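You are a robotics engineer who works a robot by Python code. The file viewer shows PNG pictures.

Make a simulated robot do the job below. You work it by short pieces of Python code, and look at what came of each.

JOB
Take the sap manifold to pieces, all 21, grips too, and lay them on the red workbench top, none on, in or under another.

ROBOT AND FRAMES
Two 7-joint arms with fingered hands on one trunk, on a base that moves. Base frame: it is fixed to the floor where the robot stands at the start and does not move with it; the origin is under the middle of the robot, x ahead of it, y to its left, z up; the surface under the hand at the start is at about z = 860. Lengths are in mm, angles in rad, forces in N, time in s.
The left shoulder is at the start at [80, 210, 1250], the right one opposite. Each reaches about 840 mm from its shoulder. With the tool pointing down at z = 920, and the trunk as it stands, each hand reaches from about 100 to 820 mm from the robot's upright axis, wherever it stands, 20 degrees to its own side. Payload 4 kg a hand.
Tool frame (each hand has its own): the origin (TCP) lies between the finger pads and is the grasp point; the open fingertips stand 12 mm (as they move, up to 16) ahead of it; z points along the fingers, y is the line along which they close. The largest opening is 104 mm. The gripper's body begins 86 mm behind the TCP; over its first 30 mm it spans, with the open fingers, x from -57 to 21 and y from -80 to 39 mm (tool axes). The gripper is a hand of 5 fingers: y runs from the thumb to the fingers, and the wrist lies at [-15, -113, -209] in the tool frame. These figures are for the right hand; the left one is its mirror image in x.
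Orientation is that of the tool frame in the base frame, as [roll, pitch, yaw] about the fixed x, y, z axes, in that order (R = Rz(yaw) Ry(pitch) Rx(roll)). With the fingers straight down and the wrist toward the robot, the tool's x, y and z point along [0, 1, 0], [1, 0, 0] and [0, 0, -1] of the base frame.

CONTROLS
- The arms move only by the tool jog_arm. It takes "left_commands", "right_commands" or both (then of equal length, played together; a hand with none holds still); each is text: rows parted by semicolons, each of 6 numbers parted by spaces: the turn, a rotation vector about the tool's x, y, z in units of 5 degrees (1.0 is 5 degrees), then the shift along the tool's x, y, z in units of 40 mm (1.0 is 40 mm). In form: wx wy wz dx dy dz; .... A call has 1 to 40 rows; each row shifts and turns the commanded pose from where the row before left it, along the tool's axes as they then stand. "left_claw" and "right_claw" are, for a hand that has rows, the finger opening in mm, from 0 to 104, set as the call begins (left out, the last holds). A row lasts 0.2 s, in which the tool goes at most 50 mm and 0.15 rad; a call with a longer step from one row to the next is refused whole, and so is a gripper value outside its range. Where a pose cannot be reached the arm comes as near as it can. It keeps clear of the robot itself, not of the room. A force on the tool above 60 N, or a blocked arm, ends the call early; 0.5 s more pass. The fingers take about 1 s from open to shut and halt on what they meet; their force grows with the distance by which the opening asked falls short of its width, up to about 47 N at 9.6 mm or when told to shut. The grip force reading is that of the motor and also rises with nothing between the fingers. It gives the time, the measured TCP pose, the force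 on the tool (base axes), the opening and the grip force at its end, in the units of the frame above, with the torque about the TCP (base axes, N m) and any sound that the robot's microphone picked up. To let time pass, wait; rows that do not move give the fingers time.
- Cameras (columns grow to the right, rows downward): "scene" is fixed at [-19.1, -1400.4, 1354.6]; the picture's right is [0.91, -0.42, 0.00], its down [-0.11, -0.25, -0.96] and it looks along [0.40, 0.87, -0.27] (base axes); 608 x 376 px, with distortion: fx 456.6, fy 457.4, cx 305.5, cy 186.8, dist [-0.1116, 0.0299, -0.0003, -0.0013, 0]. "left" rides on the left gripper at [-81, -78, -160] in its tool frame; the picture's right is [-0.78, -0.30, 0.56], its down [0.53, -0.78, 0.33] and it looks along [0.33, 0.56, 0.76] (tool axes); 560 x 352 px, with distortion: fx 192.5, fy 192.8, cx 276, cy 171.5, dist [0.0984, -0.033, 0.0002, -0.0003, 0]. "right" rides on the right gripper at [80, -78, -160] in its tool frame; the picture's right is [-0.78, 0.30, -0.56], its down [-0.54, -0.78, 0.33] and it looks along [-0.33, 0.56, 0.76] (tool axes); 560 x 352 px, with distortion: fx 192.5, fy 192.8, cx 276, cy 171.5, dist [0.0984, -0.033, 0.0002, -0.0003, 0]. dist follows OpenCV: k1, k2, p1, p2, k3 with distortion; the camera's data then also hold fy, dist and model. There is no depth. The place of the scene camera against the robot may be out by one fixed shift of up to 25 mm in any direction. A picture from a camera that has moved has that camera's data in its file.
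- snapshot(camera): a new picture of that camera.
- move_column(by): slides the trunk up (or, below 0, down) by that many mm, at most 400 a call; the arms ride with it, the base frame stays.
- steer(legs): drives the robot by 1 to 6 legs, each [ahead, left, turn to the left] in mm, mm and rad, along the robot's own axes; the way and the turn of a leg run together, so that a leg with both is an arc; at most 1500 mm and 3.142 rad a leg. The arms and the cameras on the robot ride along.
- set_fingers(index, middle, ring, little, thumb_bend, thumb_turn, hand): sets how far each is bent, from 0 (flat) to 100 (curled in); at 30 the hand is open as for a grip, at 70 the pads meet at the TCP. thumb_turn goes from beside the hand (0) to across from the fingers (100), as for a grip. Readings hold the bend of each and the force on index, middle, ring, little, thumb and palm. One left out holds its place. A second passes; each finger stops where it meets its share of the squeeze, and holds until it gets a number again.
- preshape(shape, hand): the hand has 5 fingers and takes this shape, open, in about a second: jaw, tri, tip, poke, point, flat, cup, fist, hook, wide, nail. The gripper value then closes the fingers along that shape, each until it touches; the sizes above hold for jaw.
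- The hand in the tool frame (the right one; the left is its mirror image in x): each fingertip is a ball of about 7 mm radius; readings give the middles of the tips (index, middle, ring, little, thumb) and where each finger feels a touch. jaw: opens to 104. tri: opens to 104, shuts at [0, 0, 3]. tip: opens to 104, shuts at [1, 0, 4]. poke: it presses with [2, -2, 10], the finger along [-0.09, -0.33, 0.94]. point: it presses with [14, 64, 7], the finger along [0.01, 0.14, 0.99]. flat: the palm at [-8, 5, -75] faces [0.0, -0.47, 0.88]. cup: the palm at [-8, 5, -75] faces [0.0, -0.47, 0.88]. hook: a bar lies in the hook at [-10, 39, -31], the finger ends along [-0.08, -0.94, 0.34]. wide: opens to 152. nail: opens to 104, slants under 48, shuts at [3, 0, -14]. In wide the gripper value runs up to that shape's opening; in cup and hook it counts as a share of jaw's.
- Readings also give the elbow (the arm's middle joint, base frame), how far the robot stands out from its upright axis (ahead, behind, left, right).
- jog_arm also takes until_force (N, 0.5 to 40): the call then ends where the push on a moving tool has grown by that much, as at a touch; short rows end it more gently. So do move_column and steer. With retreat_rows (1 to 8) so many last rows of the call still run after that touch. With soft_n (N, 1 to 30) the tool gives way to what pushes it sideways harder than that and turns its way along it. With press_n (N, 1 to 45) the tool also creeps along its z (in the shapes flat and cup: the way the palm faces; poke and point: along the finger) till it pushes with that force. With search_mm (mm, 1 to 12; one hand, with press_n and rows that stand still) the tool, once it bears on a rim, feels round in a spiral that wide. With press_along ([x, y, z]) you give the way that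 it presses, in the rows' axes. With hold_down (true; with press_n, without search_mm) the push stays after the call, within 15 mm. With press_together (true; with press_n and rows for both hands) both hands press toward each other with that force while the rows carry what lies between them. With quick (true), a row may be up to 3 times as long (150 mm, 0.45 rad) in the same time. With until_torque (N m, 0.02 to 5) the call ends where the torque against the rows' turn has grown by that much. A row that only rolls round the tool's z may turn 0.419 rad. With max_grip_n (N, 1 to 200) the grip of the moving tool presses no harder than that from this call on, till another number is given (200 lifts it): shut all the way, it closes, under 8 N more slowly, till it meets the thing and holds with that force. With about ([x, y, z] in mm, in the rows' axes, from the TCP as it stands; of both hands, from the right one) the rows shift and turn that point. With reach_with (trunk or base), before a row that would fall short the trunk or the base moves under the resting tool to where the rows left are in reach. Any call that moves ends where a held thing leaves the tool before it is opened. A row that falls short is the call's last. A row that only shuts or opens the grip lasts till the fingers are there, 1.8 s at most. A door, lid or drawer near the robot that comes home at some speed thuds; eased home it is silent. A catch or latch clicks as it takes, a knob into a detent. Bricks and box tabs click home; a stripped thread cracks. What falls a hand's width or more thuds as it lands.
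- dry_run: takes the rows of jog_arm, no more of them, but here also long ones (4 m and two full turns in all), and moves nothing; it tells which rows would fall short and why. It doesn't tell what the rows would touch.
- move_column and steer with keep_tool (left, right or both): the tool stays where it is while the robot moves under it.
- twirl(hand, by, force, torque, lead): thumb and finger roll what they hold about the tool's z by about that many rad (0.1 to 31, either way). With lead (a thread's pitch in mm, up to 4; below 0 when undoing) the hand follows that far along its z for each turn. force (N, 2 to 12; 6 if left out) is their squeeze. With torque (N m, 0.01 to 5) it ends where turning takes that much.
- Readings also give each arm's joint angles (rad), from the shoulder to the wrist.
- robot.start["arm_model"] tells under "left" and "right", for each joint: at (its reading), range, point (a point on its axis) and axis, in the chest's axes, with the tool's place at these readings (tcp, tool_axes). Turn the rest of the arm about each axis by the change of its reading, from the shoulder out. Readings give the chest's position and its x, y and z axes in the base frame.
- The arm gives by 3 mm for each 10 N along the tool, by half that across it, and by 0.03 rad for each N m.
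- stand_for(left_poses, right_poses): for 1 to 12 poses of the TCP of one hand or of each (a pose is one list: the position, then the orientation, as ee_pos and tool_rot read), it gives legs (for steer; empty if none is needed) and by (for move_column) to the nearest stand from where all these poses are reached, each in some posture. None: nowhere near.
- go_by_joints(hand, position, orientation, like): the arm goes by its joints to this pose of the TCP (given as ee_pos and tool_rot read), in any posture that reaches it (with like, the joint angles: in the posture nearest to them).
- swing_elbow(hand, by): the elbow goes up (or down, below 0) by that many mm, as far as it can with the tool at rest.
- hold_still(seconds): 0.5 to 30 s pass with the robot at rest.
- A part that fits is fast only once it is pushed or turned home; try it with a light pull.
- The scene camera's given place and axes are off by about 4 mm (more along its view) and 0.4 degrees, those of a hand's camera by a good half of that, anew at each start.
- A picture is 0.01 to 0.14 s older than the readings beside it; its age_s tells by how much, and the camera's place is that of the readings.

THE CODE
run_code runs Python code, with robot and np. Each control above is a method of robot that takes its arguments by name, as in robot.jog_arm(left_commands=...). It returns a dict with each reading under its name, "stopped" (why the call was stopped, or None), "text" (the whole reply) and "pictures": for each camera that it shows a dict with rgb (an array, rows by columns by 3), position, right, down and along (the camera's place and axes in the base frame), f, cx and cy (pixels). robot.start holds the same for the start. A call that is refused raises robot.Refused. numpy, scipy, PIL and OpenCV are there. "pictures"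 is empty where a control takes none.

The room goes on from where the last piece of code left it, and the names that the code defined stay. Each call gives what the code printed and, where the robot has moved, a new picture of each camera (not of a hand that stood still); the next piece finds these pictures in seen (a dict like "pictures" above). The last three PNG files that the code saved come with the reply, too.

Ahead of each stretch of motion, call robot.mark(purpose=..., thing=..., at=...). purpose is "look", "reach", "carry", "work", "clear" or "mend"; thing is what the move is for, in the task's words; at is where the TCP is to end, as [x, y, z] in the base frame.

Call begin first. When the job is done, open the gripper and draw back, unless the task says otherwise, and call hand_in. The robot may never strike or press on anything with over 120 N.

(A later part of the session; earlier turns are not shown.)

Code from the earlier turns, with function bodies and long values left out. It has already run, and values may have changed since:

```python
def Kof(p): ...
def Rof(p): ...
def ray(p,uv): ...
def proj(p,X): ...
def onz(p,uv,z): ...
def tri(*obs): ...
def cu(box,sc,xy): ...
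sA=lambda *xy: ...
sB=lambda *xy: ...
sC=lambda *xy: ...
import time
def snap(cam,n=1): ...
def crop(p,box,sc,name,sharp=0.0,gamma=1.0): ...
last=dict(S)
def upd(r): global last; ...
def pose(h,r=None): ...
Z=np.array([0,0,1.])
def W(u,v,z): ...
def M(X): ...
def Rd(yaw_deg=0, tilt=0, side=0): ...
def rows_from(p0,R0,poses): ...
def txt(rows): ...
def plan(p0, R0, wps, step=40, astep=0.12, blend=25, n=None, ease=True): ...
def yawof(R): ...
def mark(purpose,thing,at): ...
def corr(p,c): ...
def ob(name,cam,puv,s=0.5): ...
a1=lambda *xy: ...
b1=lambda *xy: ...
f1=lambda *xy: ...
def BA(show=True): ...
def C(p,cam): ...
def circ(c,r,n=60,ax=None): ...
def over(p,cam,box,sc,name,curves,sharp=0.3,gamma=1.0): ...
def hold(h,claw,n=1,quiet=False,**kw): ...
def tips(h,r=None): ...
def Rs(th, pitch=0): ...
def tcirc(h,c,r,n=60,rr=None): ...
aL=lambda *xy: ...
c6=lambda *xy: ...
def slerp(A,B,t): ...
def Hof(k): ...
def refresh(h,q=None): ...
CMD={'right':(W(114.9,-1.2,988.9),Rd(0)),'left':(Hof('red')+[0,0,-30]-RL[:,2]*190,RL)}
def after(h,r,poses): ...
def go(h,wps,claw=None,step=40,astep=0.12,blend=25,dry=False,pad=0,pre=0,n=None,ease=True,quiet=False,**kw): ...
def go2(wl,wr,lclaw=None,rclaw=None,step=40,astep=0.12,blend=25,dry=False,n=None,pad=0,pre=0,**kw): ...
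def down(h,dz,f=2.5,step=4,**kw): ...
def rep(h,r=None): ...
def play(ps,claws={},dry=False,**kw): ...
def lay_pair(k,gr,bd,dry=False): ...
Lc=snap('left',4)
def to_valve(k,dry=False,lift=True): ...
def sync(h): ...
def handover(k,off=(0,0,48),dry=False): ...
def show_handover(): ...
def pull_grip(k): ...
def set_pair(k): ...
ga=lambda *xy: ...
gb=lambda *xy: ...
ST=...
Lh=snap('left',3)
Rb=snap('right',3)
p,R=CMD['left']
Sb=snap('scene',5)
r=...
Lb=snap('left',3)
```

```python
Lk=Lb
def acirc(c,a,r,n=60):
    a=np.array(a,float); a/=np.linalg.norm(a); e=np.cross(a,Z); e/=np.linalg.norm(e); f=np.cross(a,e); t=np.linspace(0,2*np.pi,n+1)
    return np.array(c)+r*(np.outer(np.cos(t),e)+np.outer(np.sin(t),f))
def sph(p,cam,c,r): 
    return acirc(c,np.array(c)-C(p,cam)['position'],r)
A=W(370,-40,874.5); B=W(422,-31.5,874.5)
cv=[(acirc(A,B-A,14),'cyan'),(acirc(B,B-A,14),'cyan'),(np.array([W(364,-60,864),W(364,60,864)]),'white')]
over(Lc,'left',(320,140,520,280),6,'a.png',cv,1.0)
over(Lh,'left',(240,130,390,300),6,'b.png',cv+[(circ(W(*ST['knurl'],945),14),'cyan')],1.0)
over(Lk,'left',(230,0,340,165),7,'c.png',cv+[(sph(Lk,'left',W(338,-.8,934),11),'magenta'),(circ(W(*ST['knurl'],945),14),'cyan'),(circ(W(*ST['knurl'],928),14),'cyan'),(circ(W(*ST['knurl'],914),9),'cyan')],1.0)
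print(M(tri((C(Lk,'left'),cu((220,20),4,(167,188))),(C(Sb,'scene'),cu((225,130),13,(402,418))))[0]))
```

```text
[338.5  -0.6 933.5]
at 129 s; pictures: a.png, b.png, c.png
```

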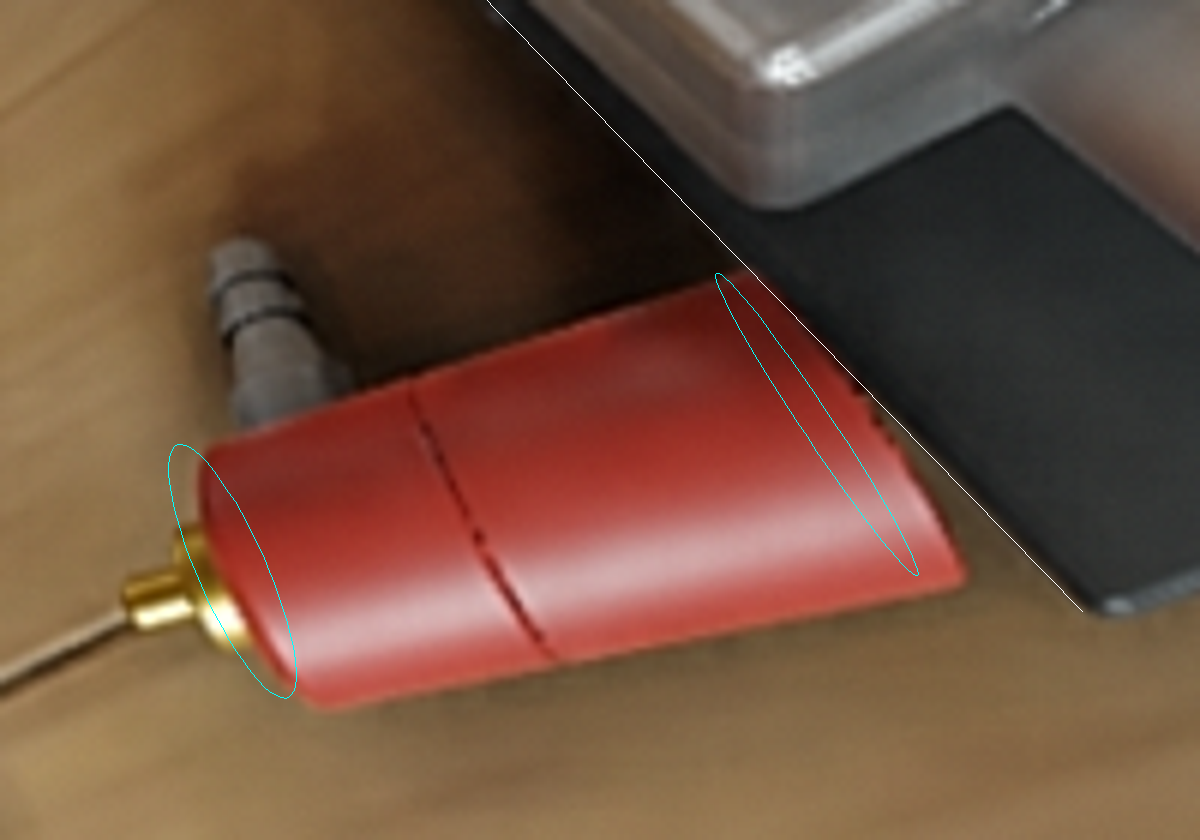

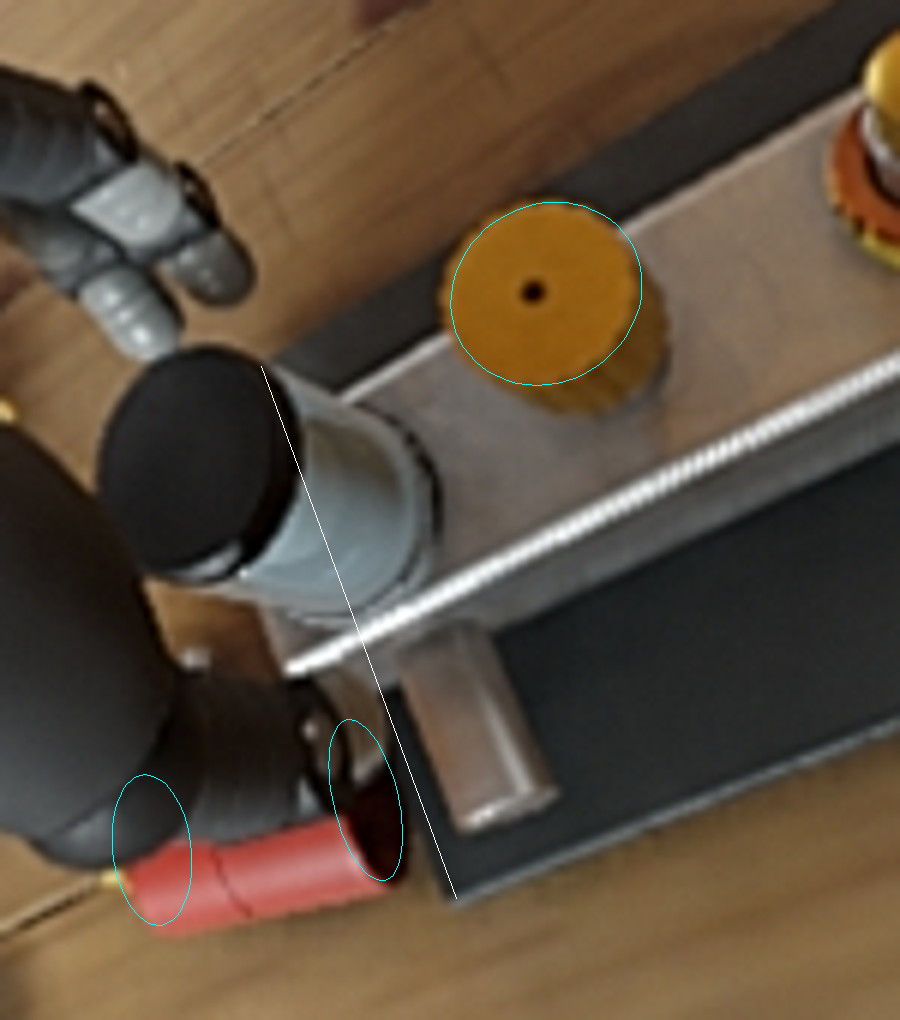

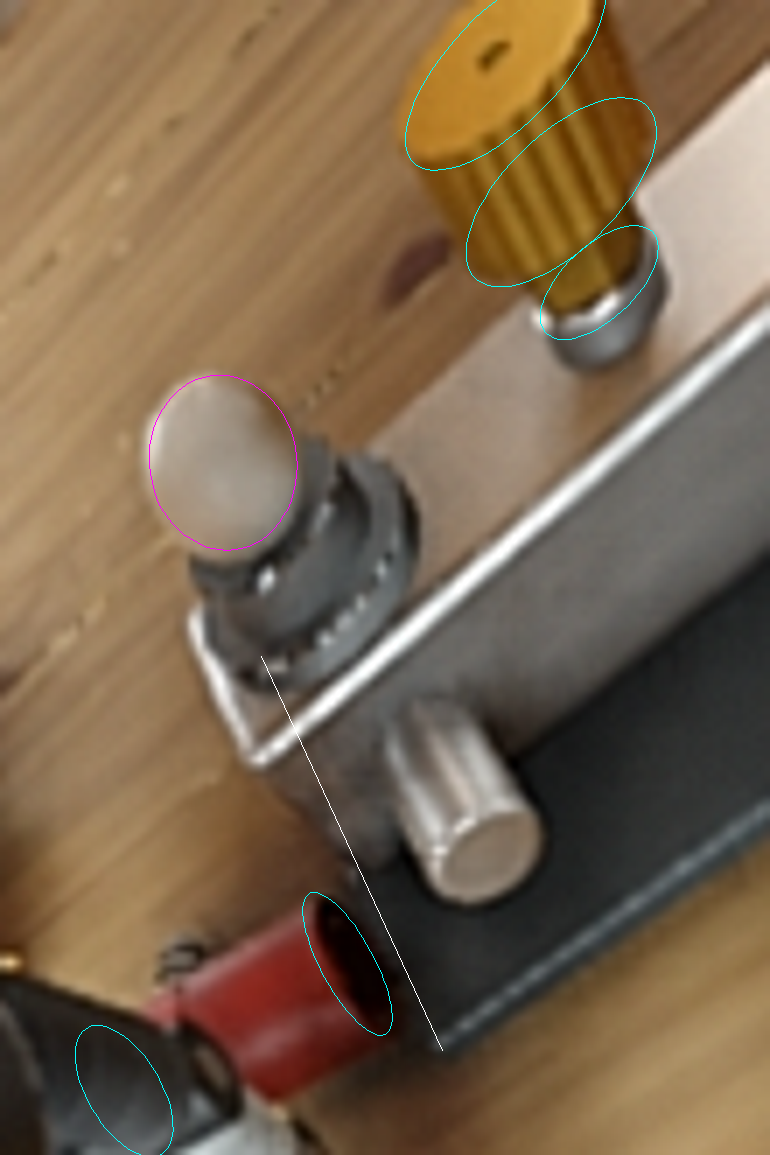

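```python
CMD['left']=(W(396,-130,889.4),Rd(0.2))
g=W(387.5,-38.3,878); mark('mend','red valve body',g)
r=go('left',[(W(396,-130,940),Rd(0)),(W(388,-39,935),Rd(-5)),(W(387.5,-38.3,900),Rd(-5))],claw=44,step=30,blend=18)
Lb=snap('left',3); refresh('left',Lb); rep('left')
pl,Rl=pose('left')
cv=[(np.array([pl+Rl@np.array(t)-[0,0,22]]),'cyan') for t in np.array(last['left_fingertips'])[[0,1,4]]]+[(np.array([pl+Rl@np.array([x,0,25.5]) for x in(-20,30)]),'white')]
over(Lb,'left',(220,110,400,280),6,'a.png',cv,1.0)
```

```text
l t=131.2 uvz [385.9 -38.2 900.8] yaw -5.1 tilt 0.3 F [0.5, -0.5, -0.3] open 44.0 grip 0.1 ff [0.1, 0.0, 0.0, 0.1, 0.0, 0.0] 
    cmd [387.5 -38.3 900. ]
l t=131.2 uvz [386.2 -36.9 900.3] yaw -5.3 tilt 0.3 F [0.5, -0.5, -0.3] open 44.0 grip 0.1 ff [0.1, 0.0, 0.0, 0.1, 0.0, 0.0]
at 131 s; pictures: scene, left, a.png
```

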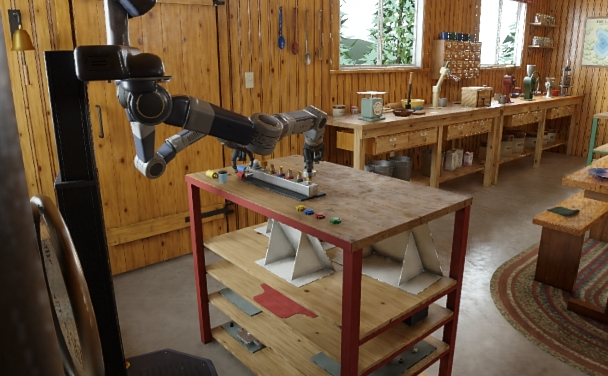

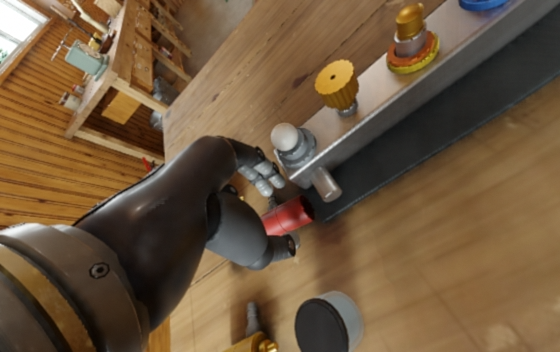

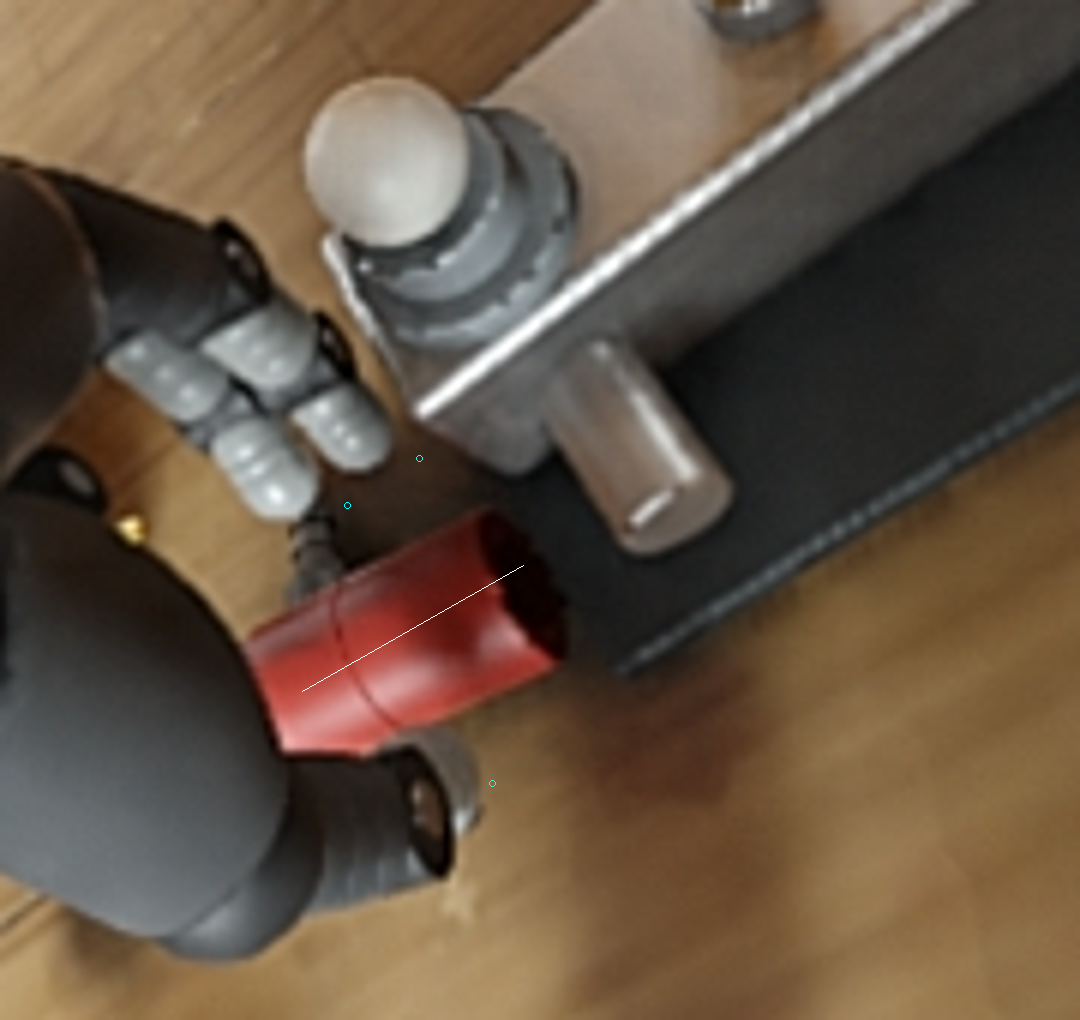

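```python
CMD['left']=(W(386.3,-37.6,900.4),Rd(-5.2))
r=go('left',[(W(385.5,-40,877.5),Rd(-6))],step=8,ease=False,until_force=4)
if not r['stopped']:
    r=hold('left',18,n=3,max_grip_n=12); print(r['left_fingertips'])
    if min(np.array(r['left_finger forces'])[[0,1,4]])>1:
        mark('mend','red valve body',W(415,-54,877.5))
        r=go('left',[(W(389,-41,895),Rd(-6)),(W(415,-54,895),Rd(-6)),(W(415,-54,885),Rd(-6))],step=18,blend=8)
        r=down('left',14,step=3)
        if 'changed by' in str(r['stopped']):
            mark('clear','red valve body',CMD['left'][0]+[0,0,70]); r=hold('left',40)
Lb=snap('left',3); crop(Lb,(220,110,400,280),6,'a.png',1.0)
```

```text
l t=132.5 uvz [386.7 -41.7 877.2] yaw -6.1 tilt 0.3 F [-0.3, -0.8, -0.5] open 44.0 grip 0.1 ff [0.0, 0.0, 0.0, 0.0, 0.0, 0.1] 
    cmd [385.5 -40.  877.5]
l t=134.0 uvz [386.6 -41.7 877.2] yaw -6.1 tilt 0.3 F [0.02, 0.02, -0.17] open 25.3 grip 11.9 ff [5.2, 5.0, 0.0, 0.0, 9.8, 0.0] 
    {'left_touch': [[-9.0, 13.3, 3.7], [9.3, 15.4, 4.3], None, None, [0.5, -13.1, 1.7]]}
[[-9.0, 19.3, 4.3], [9.2, 19.3, 3.7], [25.2, -7.1, -62.9], [36.3, -7.2, -68.6], [0.6, -17.5, 2.5]]
l t=135.2 uvz [415.7 -54.1 883.3] yaw -6.1 tilt 0.3 F [-0.5, -0.3, -0.5] open 24.7 grip 11.9 ff [5.2, 4.9, 0.0, 0.0, 9.9, 0.0] 
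    {'left_touch': [[-9.0, 14.2, 3.5], [9.8, 15.6, 3.6], None, None, [-0.4, -13.3, 2.2]]}
    cmd [415. -54. 885.]
l t=136.7 uvz [414.4 -54.4 877.1] yaw -6.1 tilt 0.3 F [-0.3, 0.3, 1.0] open 24.7 grip 12.0 ff [5.1, 5.1, 0.1, 0.0, 10.4, 0.0] STOP: stopped in row 5 (left hand): the force on the tool changed by as much as was asked; the commanded pose now li
    {'left_touch': [[-8.4, 14.7, 3.5], [10.5, 13.8, 4.0], None, None, [-0.1, -12.5, 2.5]]}
    cmd [415.  -54.  877.1]
l t=138.2 uvz [414.3 -54.  876.8] yaw -6.1 tilt 0.3 F [0.1, 0.01, 0.36] open 40.1 grip 0.1 ff [0.0, 0.0, 0.1, 0.1, 0.0, 0.0]
at 138 s; pictures: scene, left, a.png
```

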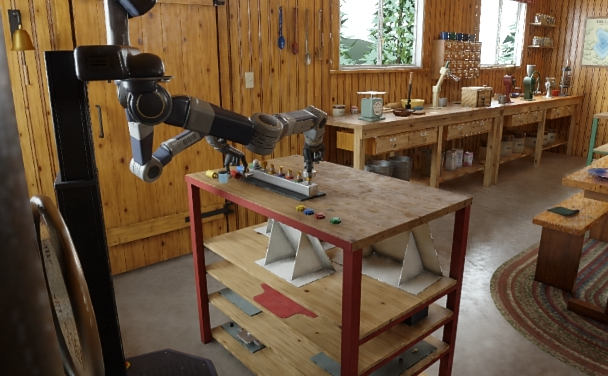

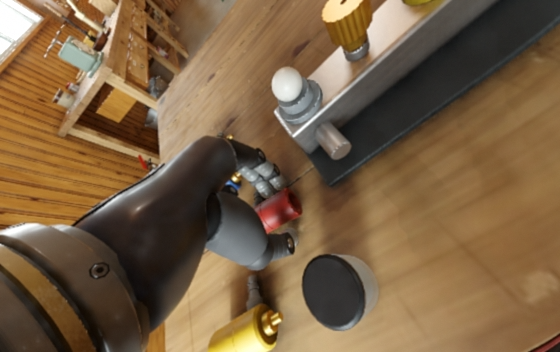

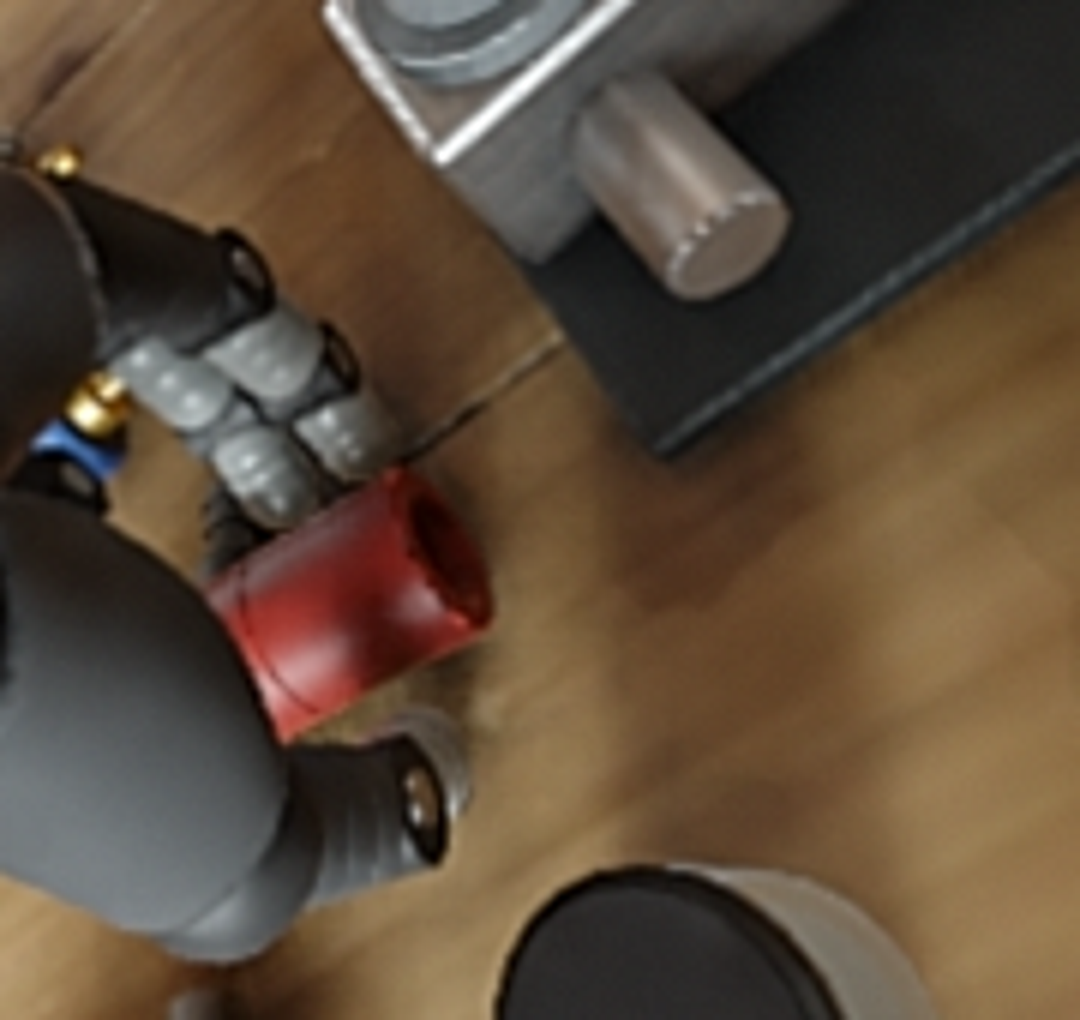

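```python
CMD['left']=(W(414.5,-54,877),Rd(-6.1))
BALL=W(338.5,-.6,933.5); mark('reach','float ball',BALL+[0,0,3.7])
r=go('left',[(W(414.5,-54,965),Rd(-4)),(W(338.5,0,985),Rd(0)),(W(338.5,0,950),Rd(0))],step=34,blend=22,pad=1)
Lb=snap('left',3); refresh('left',Lb); rep('left')
pl,Rl=pose('left')
cv=[(sph(Lb,'left',BALL,11.5),'magenta'),(sph(Lb,'left',np.r_[pl[:2],933.5],11.5),'cyan')]
over(Lb,'left',(220,130,380,280),7,'a.png',cv,1.0)
```

```text
l t=140.3 uvz [339.1  -0.3 949. ] yaw -0.2 tilt 0.1 F [0.8, 0.2, -0.8] open 40.2 grip 0.0 ff [0.0, 0.0, 0.0, 0.0, 0.0, 0.0] 
    cmd [338.5  -0.  950. ]
l t=140.3 uvz [339.1   0.6 949.7] yaw -0.3 tilt 0.1 F [0.8, 0.2, -0.8] open 40.2 grip 0.0 ff [0.0, 0.0, 0.0, 0.0, 0.0, 0.0]
at 140 s; pictures: scene, left, a.png
```

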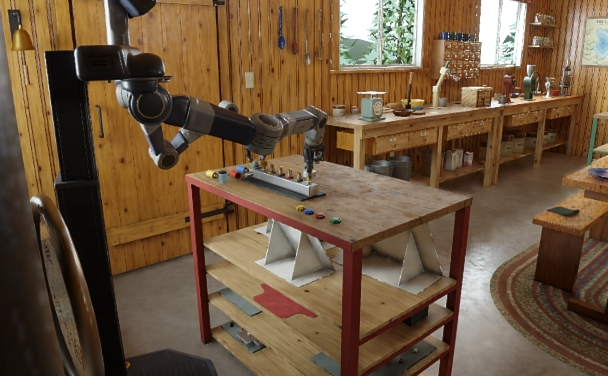

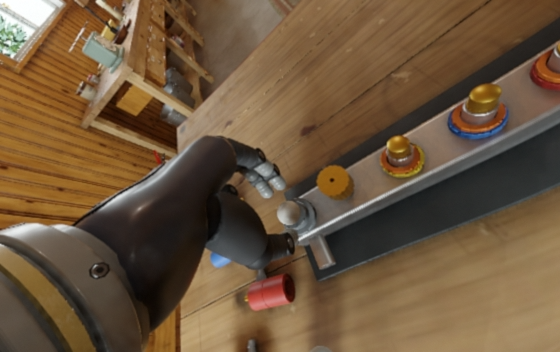

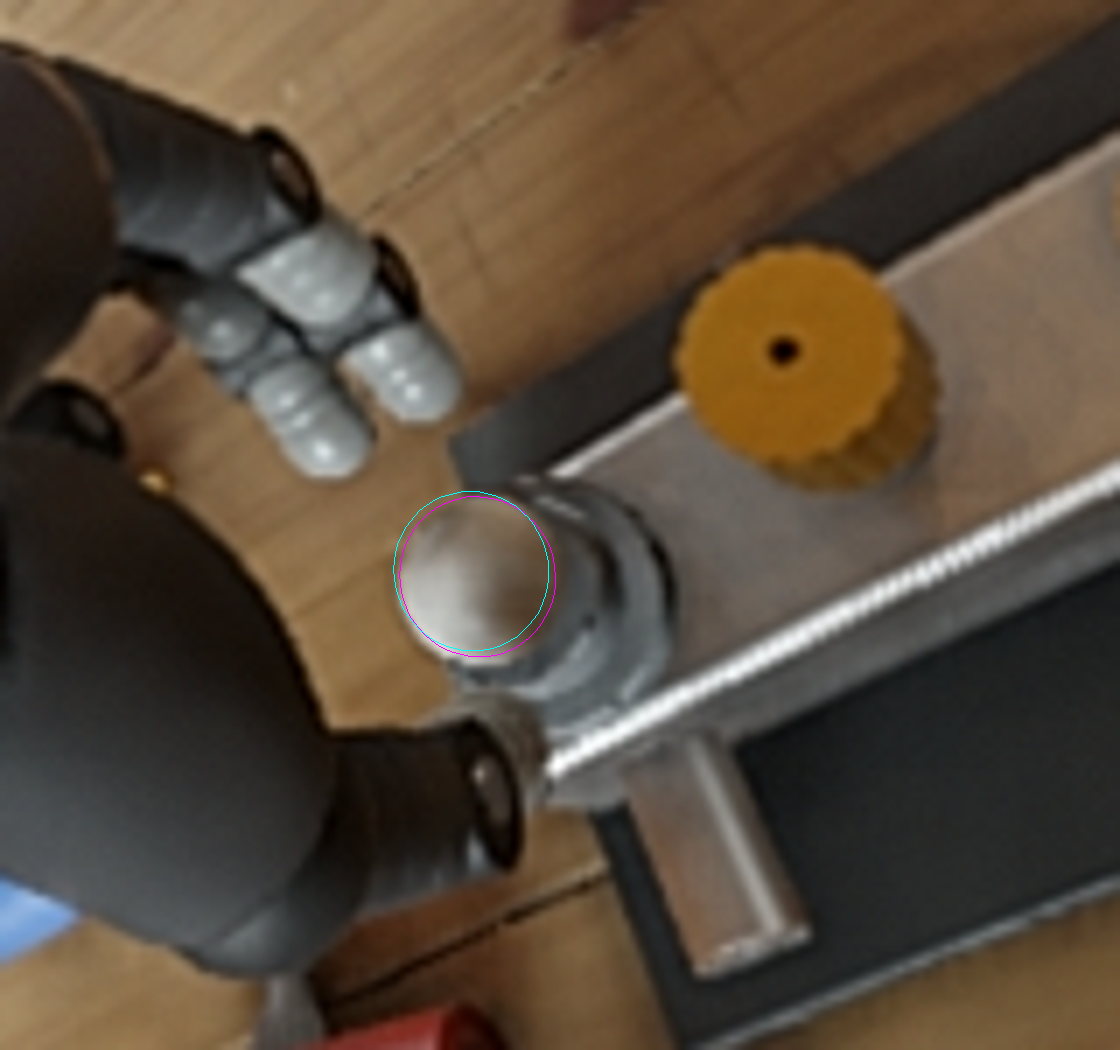

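```python
CMD['left']=(W(339,.3,949.6),Rd(-.2))
r=go('left',[(W(339,-.6,936.6),Rd(0))],step=7,ease=False)
r=hold('left',15,n=3,max_grip_n=6); print(r['left_fingertips'])
Lb=snap('left',3); crop(Lb,(220,130,380,280),6,'a.png',1.0)
if min(np.array(r['left_finger forces'])[[0,1,4]])>.8:
    mark('carry','float ball',W(320,135,875.5))
    r=go('left',[(CMD['left'][0]+[0,0,30],None)],step=10,ease=False,until_force=4); print(r['left_fingertips'])
    Lb=snap('left',3); crop(Lb,(220,130,380,280),6,'b.png',1.0)
```

```text
l t=141.1 uvz [338.9  -0.9 936.2] yaw 0.3 tilt 0.1 F [0.0, 0.4, 0.2] open 40.2 grip 0.0 ff [0.1, 0.1, 0.0, 0.1, 0.0, 0.0] 
    cmd [339.   -0.6 936.6]
l t=142.6 uvz [338.7  -1.  936.6] yaw 0.2 tilt 0.1 F [-0.12, 0.07, -0.14] open 19.3 grip 5.9 ff [3.5, 1.0, 0.0, 0.0, 4.6, 0.1] 
    {'left_touch': [[-6.5, 11.7, 3.6], [5.0, 10.8, 3.4], None, None, [-0.5, -11.3, 2.8]]}
[[-8.2, 15.5, 4.2], [9.3, 15.4, 3.3], [24.8, -6.6, -62.9], [35.1, -6.9, -68.9], [1.0, -16.0, 3.1]]
l t=144.3 uvz [339.5  -0.5 965.5] yaw 0.3 tilt 0.1 F [0.0, 0.1, -1.0] open 18.7 grip 5.4 ff [3.4, 1.5, 0.0, 0.0, 4.6, 0.0] 
    {'left_touch': [[-5.5, 13.0, 3.0], [6.4, 11.7, 2.6], None, None, [0.1, -9.9, 0.8]]}
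    cmd [339.   -0.6 966.6]
[[-8.0, 15.8, 3.4], [9.1, 15.4, 4.6], [24.7, -4.8, -64.9], [36.8, -5.2, -69.3], [0.8, -16.4, 2.7]]
at 144 s; pictures: scene, left, a.png, b.png
```

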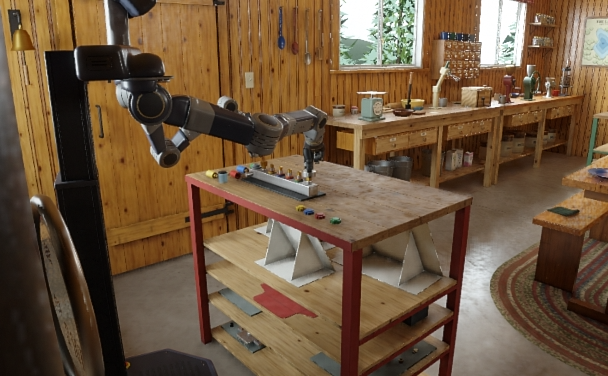

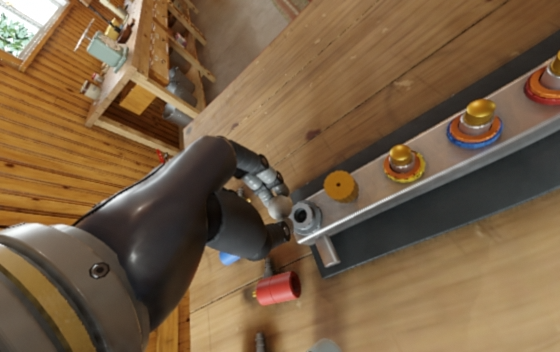

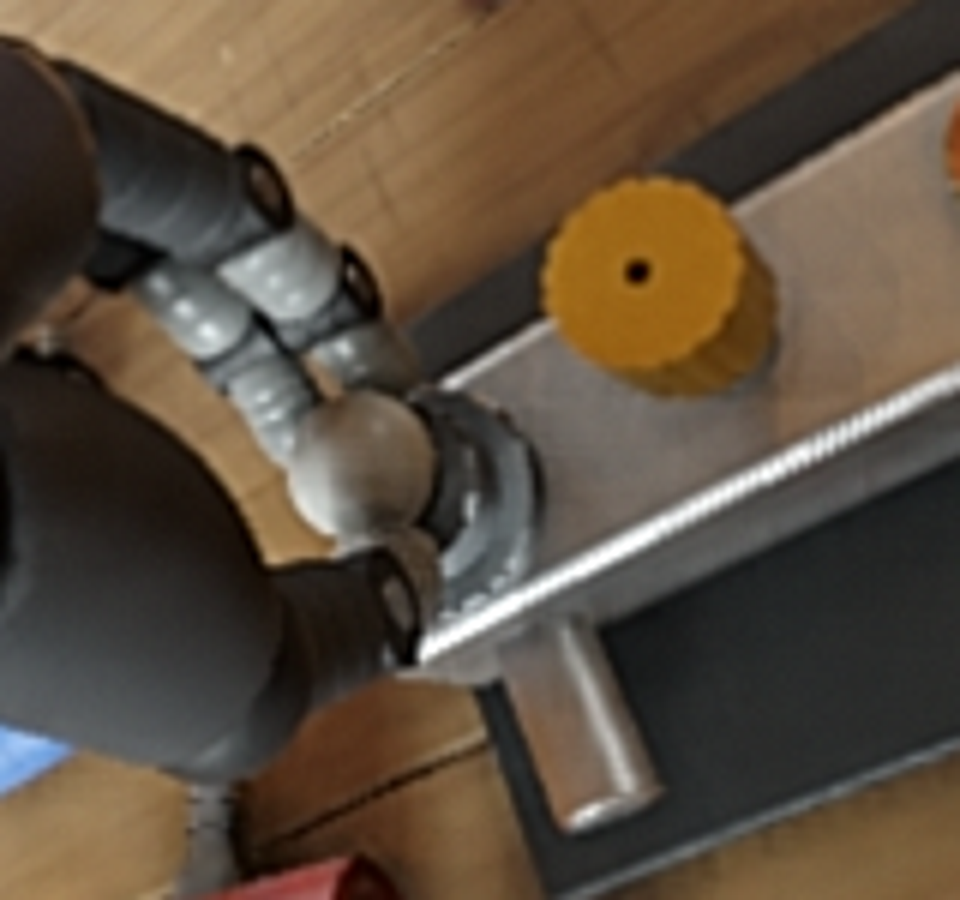

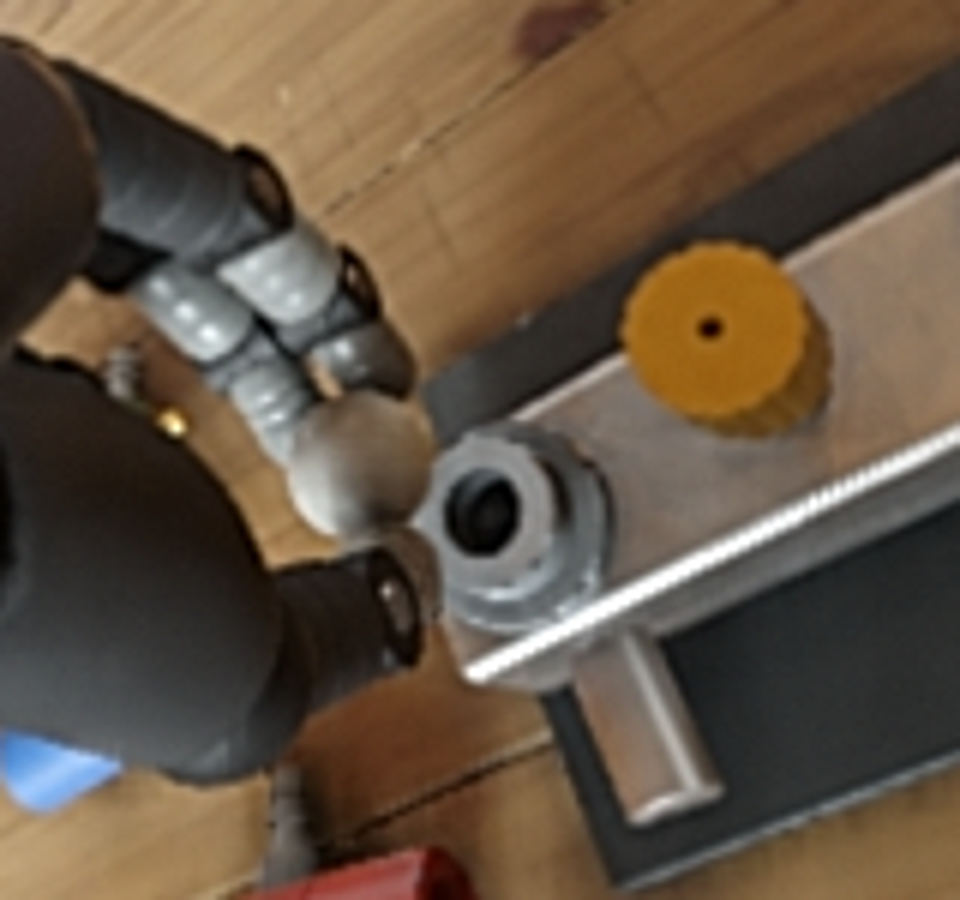

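```python
wp=[(W(325,125,955),Rd(0)),(W(325,128,886),Rd(0))]
r=go('left',wp+[(W(325,128,872),Rd(0))],dry=True)
if 'every row is in reach' in r['text']:
    r=go('left',wp,step=28)
    if not r['stopped']:
        r=down('left',16,f=1.5,step=2); print(tips('left')[[0,1,4]],r['left_joint angles'])
Lb=snap('left',3); crop(Lb,(200,100,440,330),5,'a.png',1.0)
```

```text
7 every row is in reach
left fingertips at the last pose, as now bent (base frame): [[692.0, 393.0, 868.0], [687.0, 409.0, 868.0], [663.0, 419.0, 937.0], [659.0, 430.0, 942.0], [659.0, 393.0, 870.0]]
l t=146.4 uvz [325.8 127.8 885.9] yaw 0.3 tilt 0.1 F [0.2, -0.7, -0.8] open 17.1 grip 5.8 ff [3.5, 1.3, 0.0, 0.0, 4.5, 0.1] 
    {'left_touch': [[-6.0, 12.3, 3.1], [6.0, 11.2, 2.7], None, None, [-0.1, -11.0, 1.9]]}
    cmd [325. 128. 886.]
l t=148.7 uvz [325.4 128.4 872.8] yaw 0.3 tilt 0.1 F [0.0, -0.3, -0.2] open 17.8 grip 6.3 ff [3.4, 1.7, 0.0, 0.0, 4.5, 0.0] STOP: stopped in row 8 (left hand): the force on the tool changed by as much as was asked; the commanded pose now li
    {'left_touch': [[-6.4, 11.4, 2.6], [6.1, 11.3, 2.3], None, None, [0.5, -10.1, 2.3]]}
    cmd [325.  128.  872.8]
[[317.5 144.3 869.4]
 [334.4 144.2 870. ]
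 [326.5 112.  869.7]] [0.625, 0.92, -0.723, 0.834, 0.429, -0.962, 0.208]
at 149 s; pictures: scene, left, a.png
```

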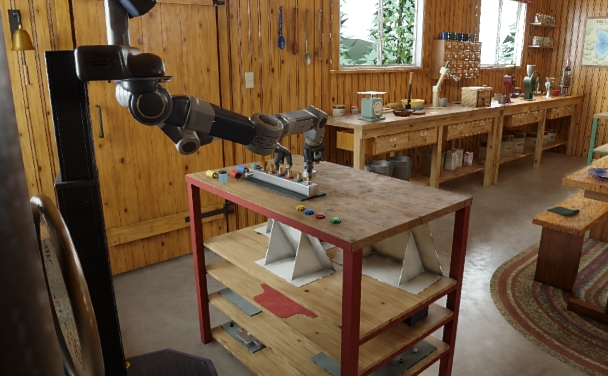

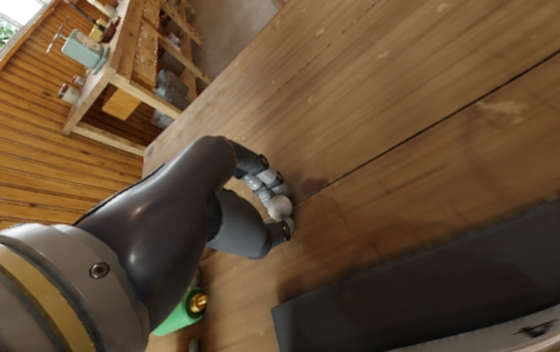

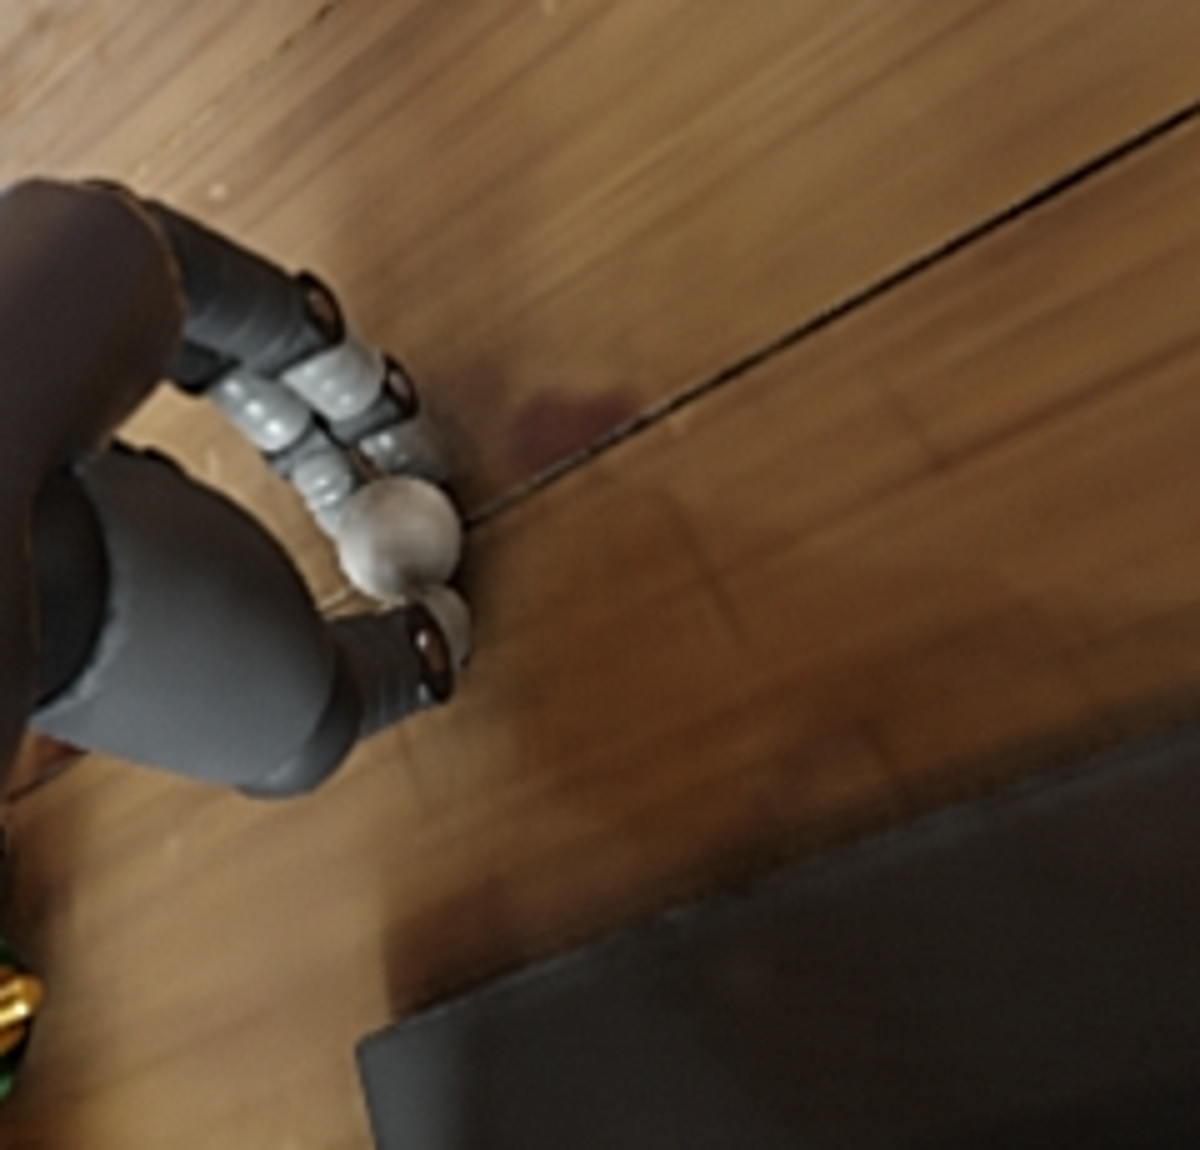

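```python
mark('clear','float ball',CMD['left'][0]+[0,0,50])
r=hold('left',31,n=4)
La=snap('left',2); time.sleep(1.0); Lb=snap('left',2)
im=np.hstack([La['rgb'][160:260,230:330],Lb['rgb'][160:260,230:330]]); crop(im,(0,0,200,100),7,'a.png',1.0)
```

```text
l t=150.6 uvz [325.5 128.5 873.2] yaw 0.3 tilt 0.1 F [-0.06, -0.18, 0.01] open 30.7 grip 0.1 ff [0.0, 0.0, 0.1, 0.0, 0.0, 0.0]
at 151 s; pictures: scene, left, a.png
```

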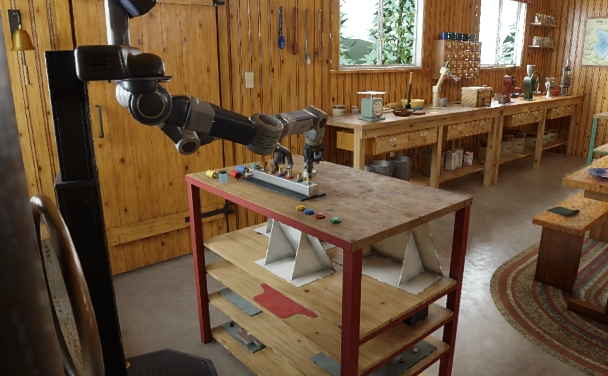

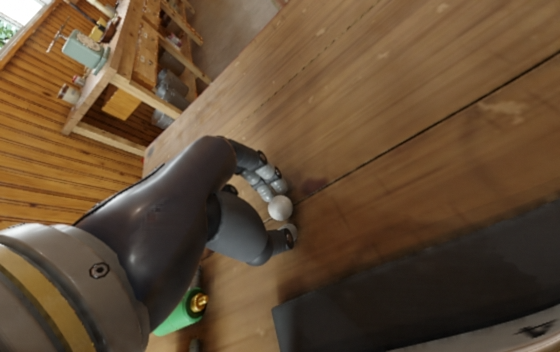

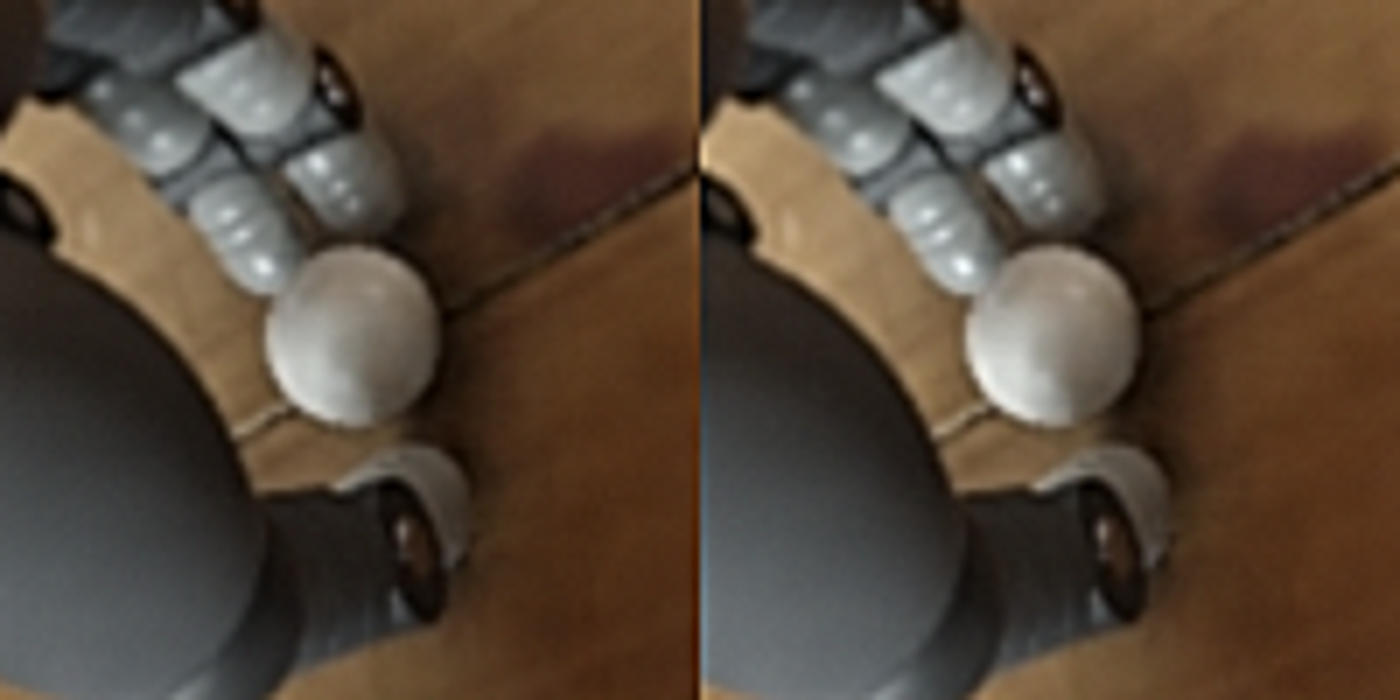

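```python
sync('left'); p,R=CMD['left']
r=go('left',[(p+[0,0,24],None)],step=10,ease=False,quiet=True)
Lb=snap('left',2); print('ball',M(onz(C(Lb,'left'),(0,0),872))*0)
mark('reach','vent screw',W(*ST['knurl'],940))
r=go('left',[(p+[0,0,95],None),(W(ST['knurl'][0],ST['knurl'][1],978),Rd(0))],step=36)
r=upd(robot.preshape(shape='tip',hand='left')); print(r['left_fingertips'],r['left_opening'])
mark('work','gauge',W(*ST['gauge'],951.5))
r=upd(robot.preshape(shape='tip',hand='right')); print(r['right_fingertips'],r['right_opening'])
sync('left'); sync('right')
mark('reach','vent screw and gauge',W(*ST['knurl'],940))
r=go2([(W(282.3,-.3,940),Rd(0))],[(W(1.2,-.5,952),Rd(0))],lclaw=42,rclaw=62,astep=.14)
print(r['left_fingertips'],r['right_fingertips'])
Rh=snap('right',3); Lh=snap('left',3); refresh('right',Rh); refresh('left',Lh); rep('left'); rep('right')
over(Rh,'right',(190,140,330,280),7,'a.png',[(tcirc('right',(0.5,0,-4.5),24),'cyan')]); over(Lh,'left',(220,130,380,280),7,'b.png',[(tcirc('left',(-.5,0,-5),14),'cyan')],1.0)
```

```text
ball [-0. -0.  0.]
l t=153.4 uvz [280.8  -0.9 978.8] yaw 0.4 tilt 0.4 F [-0.3, 0.4, 0.5] open 30.7 grip 0.1 ff [0.0, 0.1, 0.0, 0.0, 0.0, 0.0] 
    cmd [282.   -0.3 978. ]
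[[0.3, 58.1, 2.5], [9.2, -3.2, -44.8], [24.8, -7.2, -56.4], [37.1, -8.2, -62.3], [0.0, -59.3, 2.1]] 91.0
[[0.6, 57.3, 1.5], [-9.8, -3.5, -43.2], [-24.9, -7.4, -59.3], [-37.8, -6.8, -64.8], [0.1, -57.5, 2.3]] 88.8
l t=160.0 uvz [283.   -1.1 937.7] yaw -0.0 tilt 0.3 F [-0.5, -0.2, 0.4] open 42.3 grip 0.0 ff [0.0, 0.1, 0.0, 0.0, 0.0, 0.0] 
    cmd [282.3  -0.3 940. ]
r t=160.0 uvz [  1.1  -0.6 952.2] yaw -0.0 tilt 0.2 F [0.2, 0.7, 0.6] open 62.9 grip 0.0 ff [0.0, 0.0, 0.0, 0.0, 0.0, 0.0] 
    cmd [  1.2  -0.5 952. ]
[[0.1, 28.2, 3.8], [9.2, -4.3, -47.4], [24.8, -7.2, -56.4], [36.4, -7.7, -60.9], [0.1, -28.9, 3.2]] [[0.0, 37.6, 3.5], [-9.3, -4.3, -46.4], [-24.9, -6.9, -55.1], [-35.9, -7.5, -61.7], [0.1, -40.5, 2.5]]
l t=160.0 uvz [284.   -0.7 938.7] yaw -0.0 tilt 0.2 F [-0.5, -0.2, 0.4] open 42.3 grip 0.0 ff [0.0, 0.1, 0.0, 0.0, 0.0, 0.0] 
r t=160.0 uvz [  1.7  -0.7 952.9] yaw 0.0 tilt 0.3 F [0.2, 0.7, 0.6] open 62.9 grip 0.0 ff [0.0, 0.0, 0.0, 0.0, 0.0, 0.0]
at 160 s; pictures: scene, right, left, a.png, b.png
```

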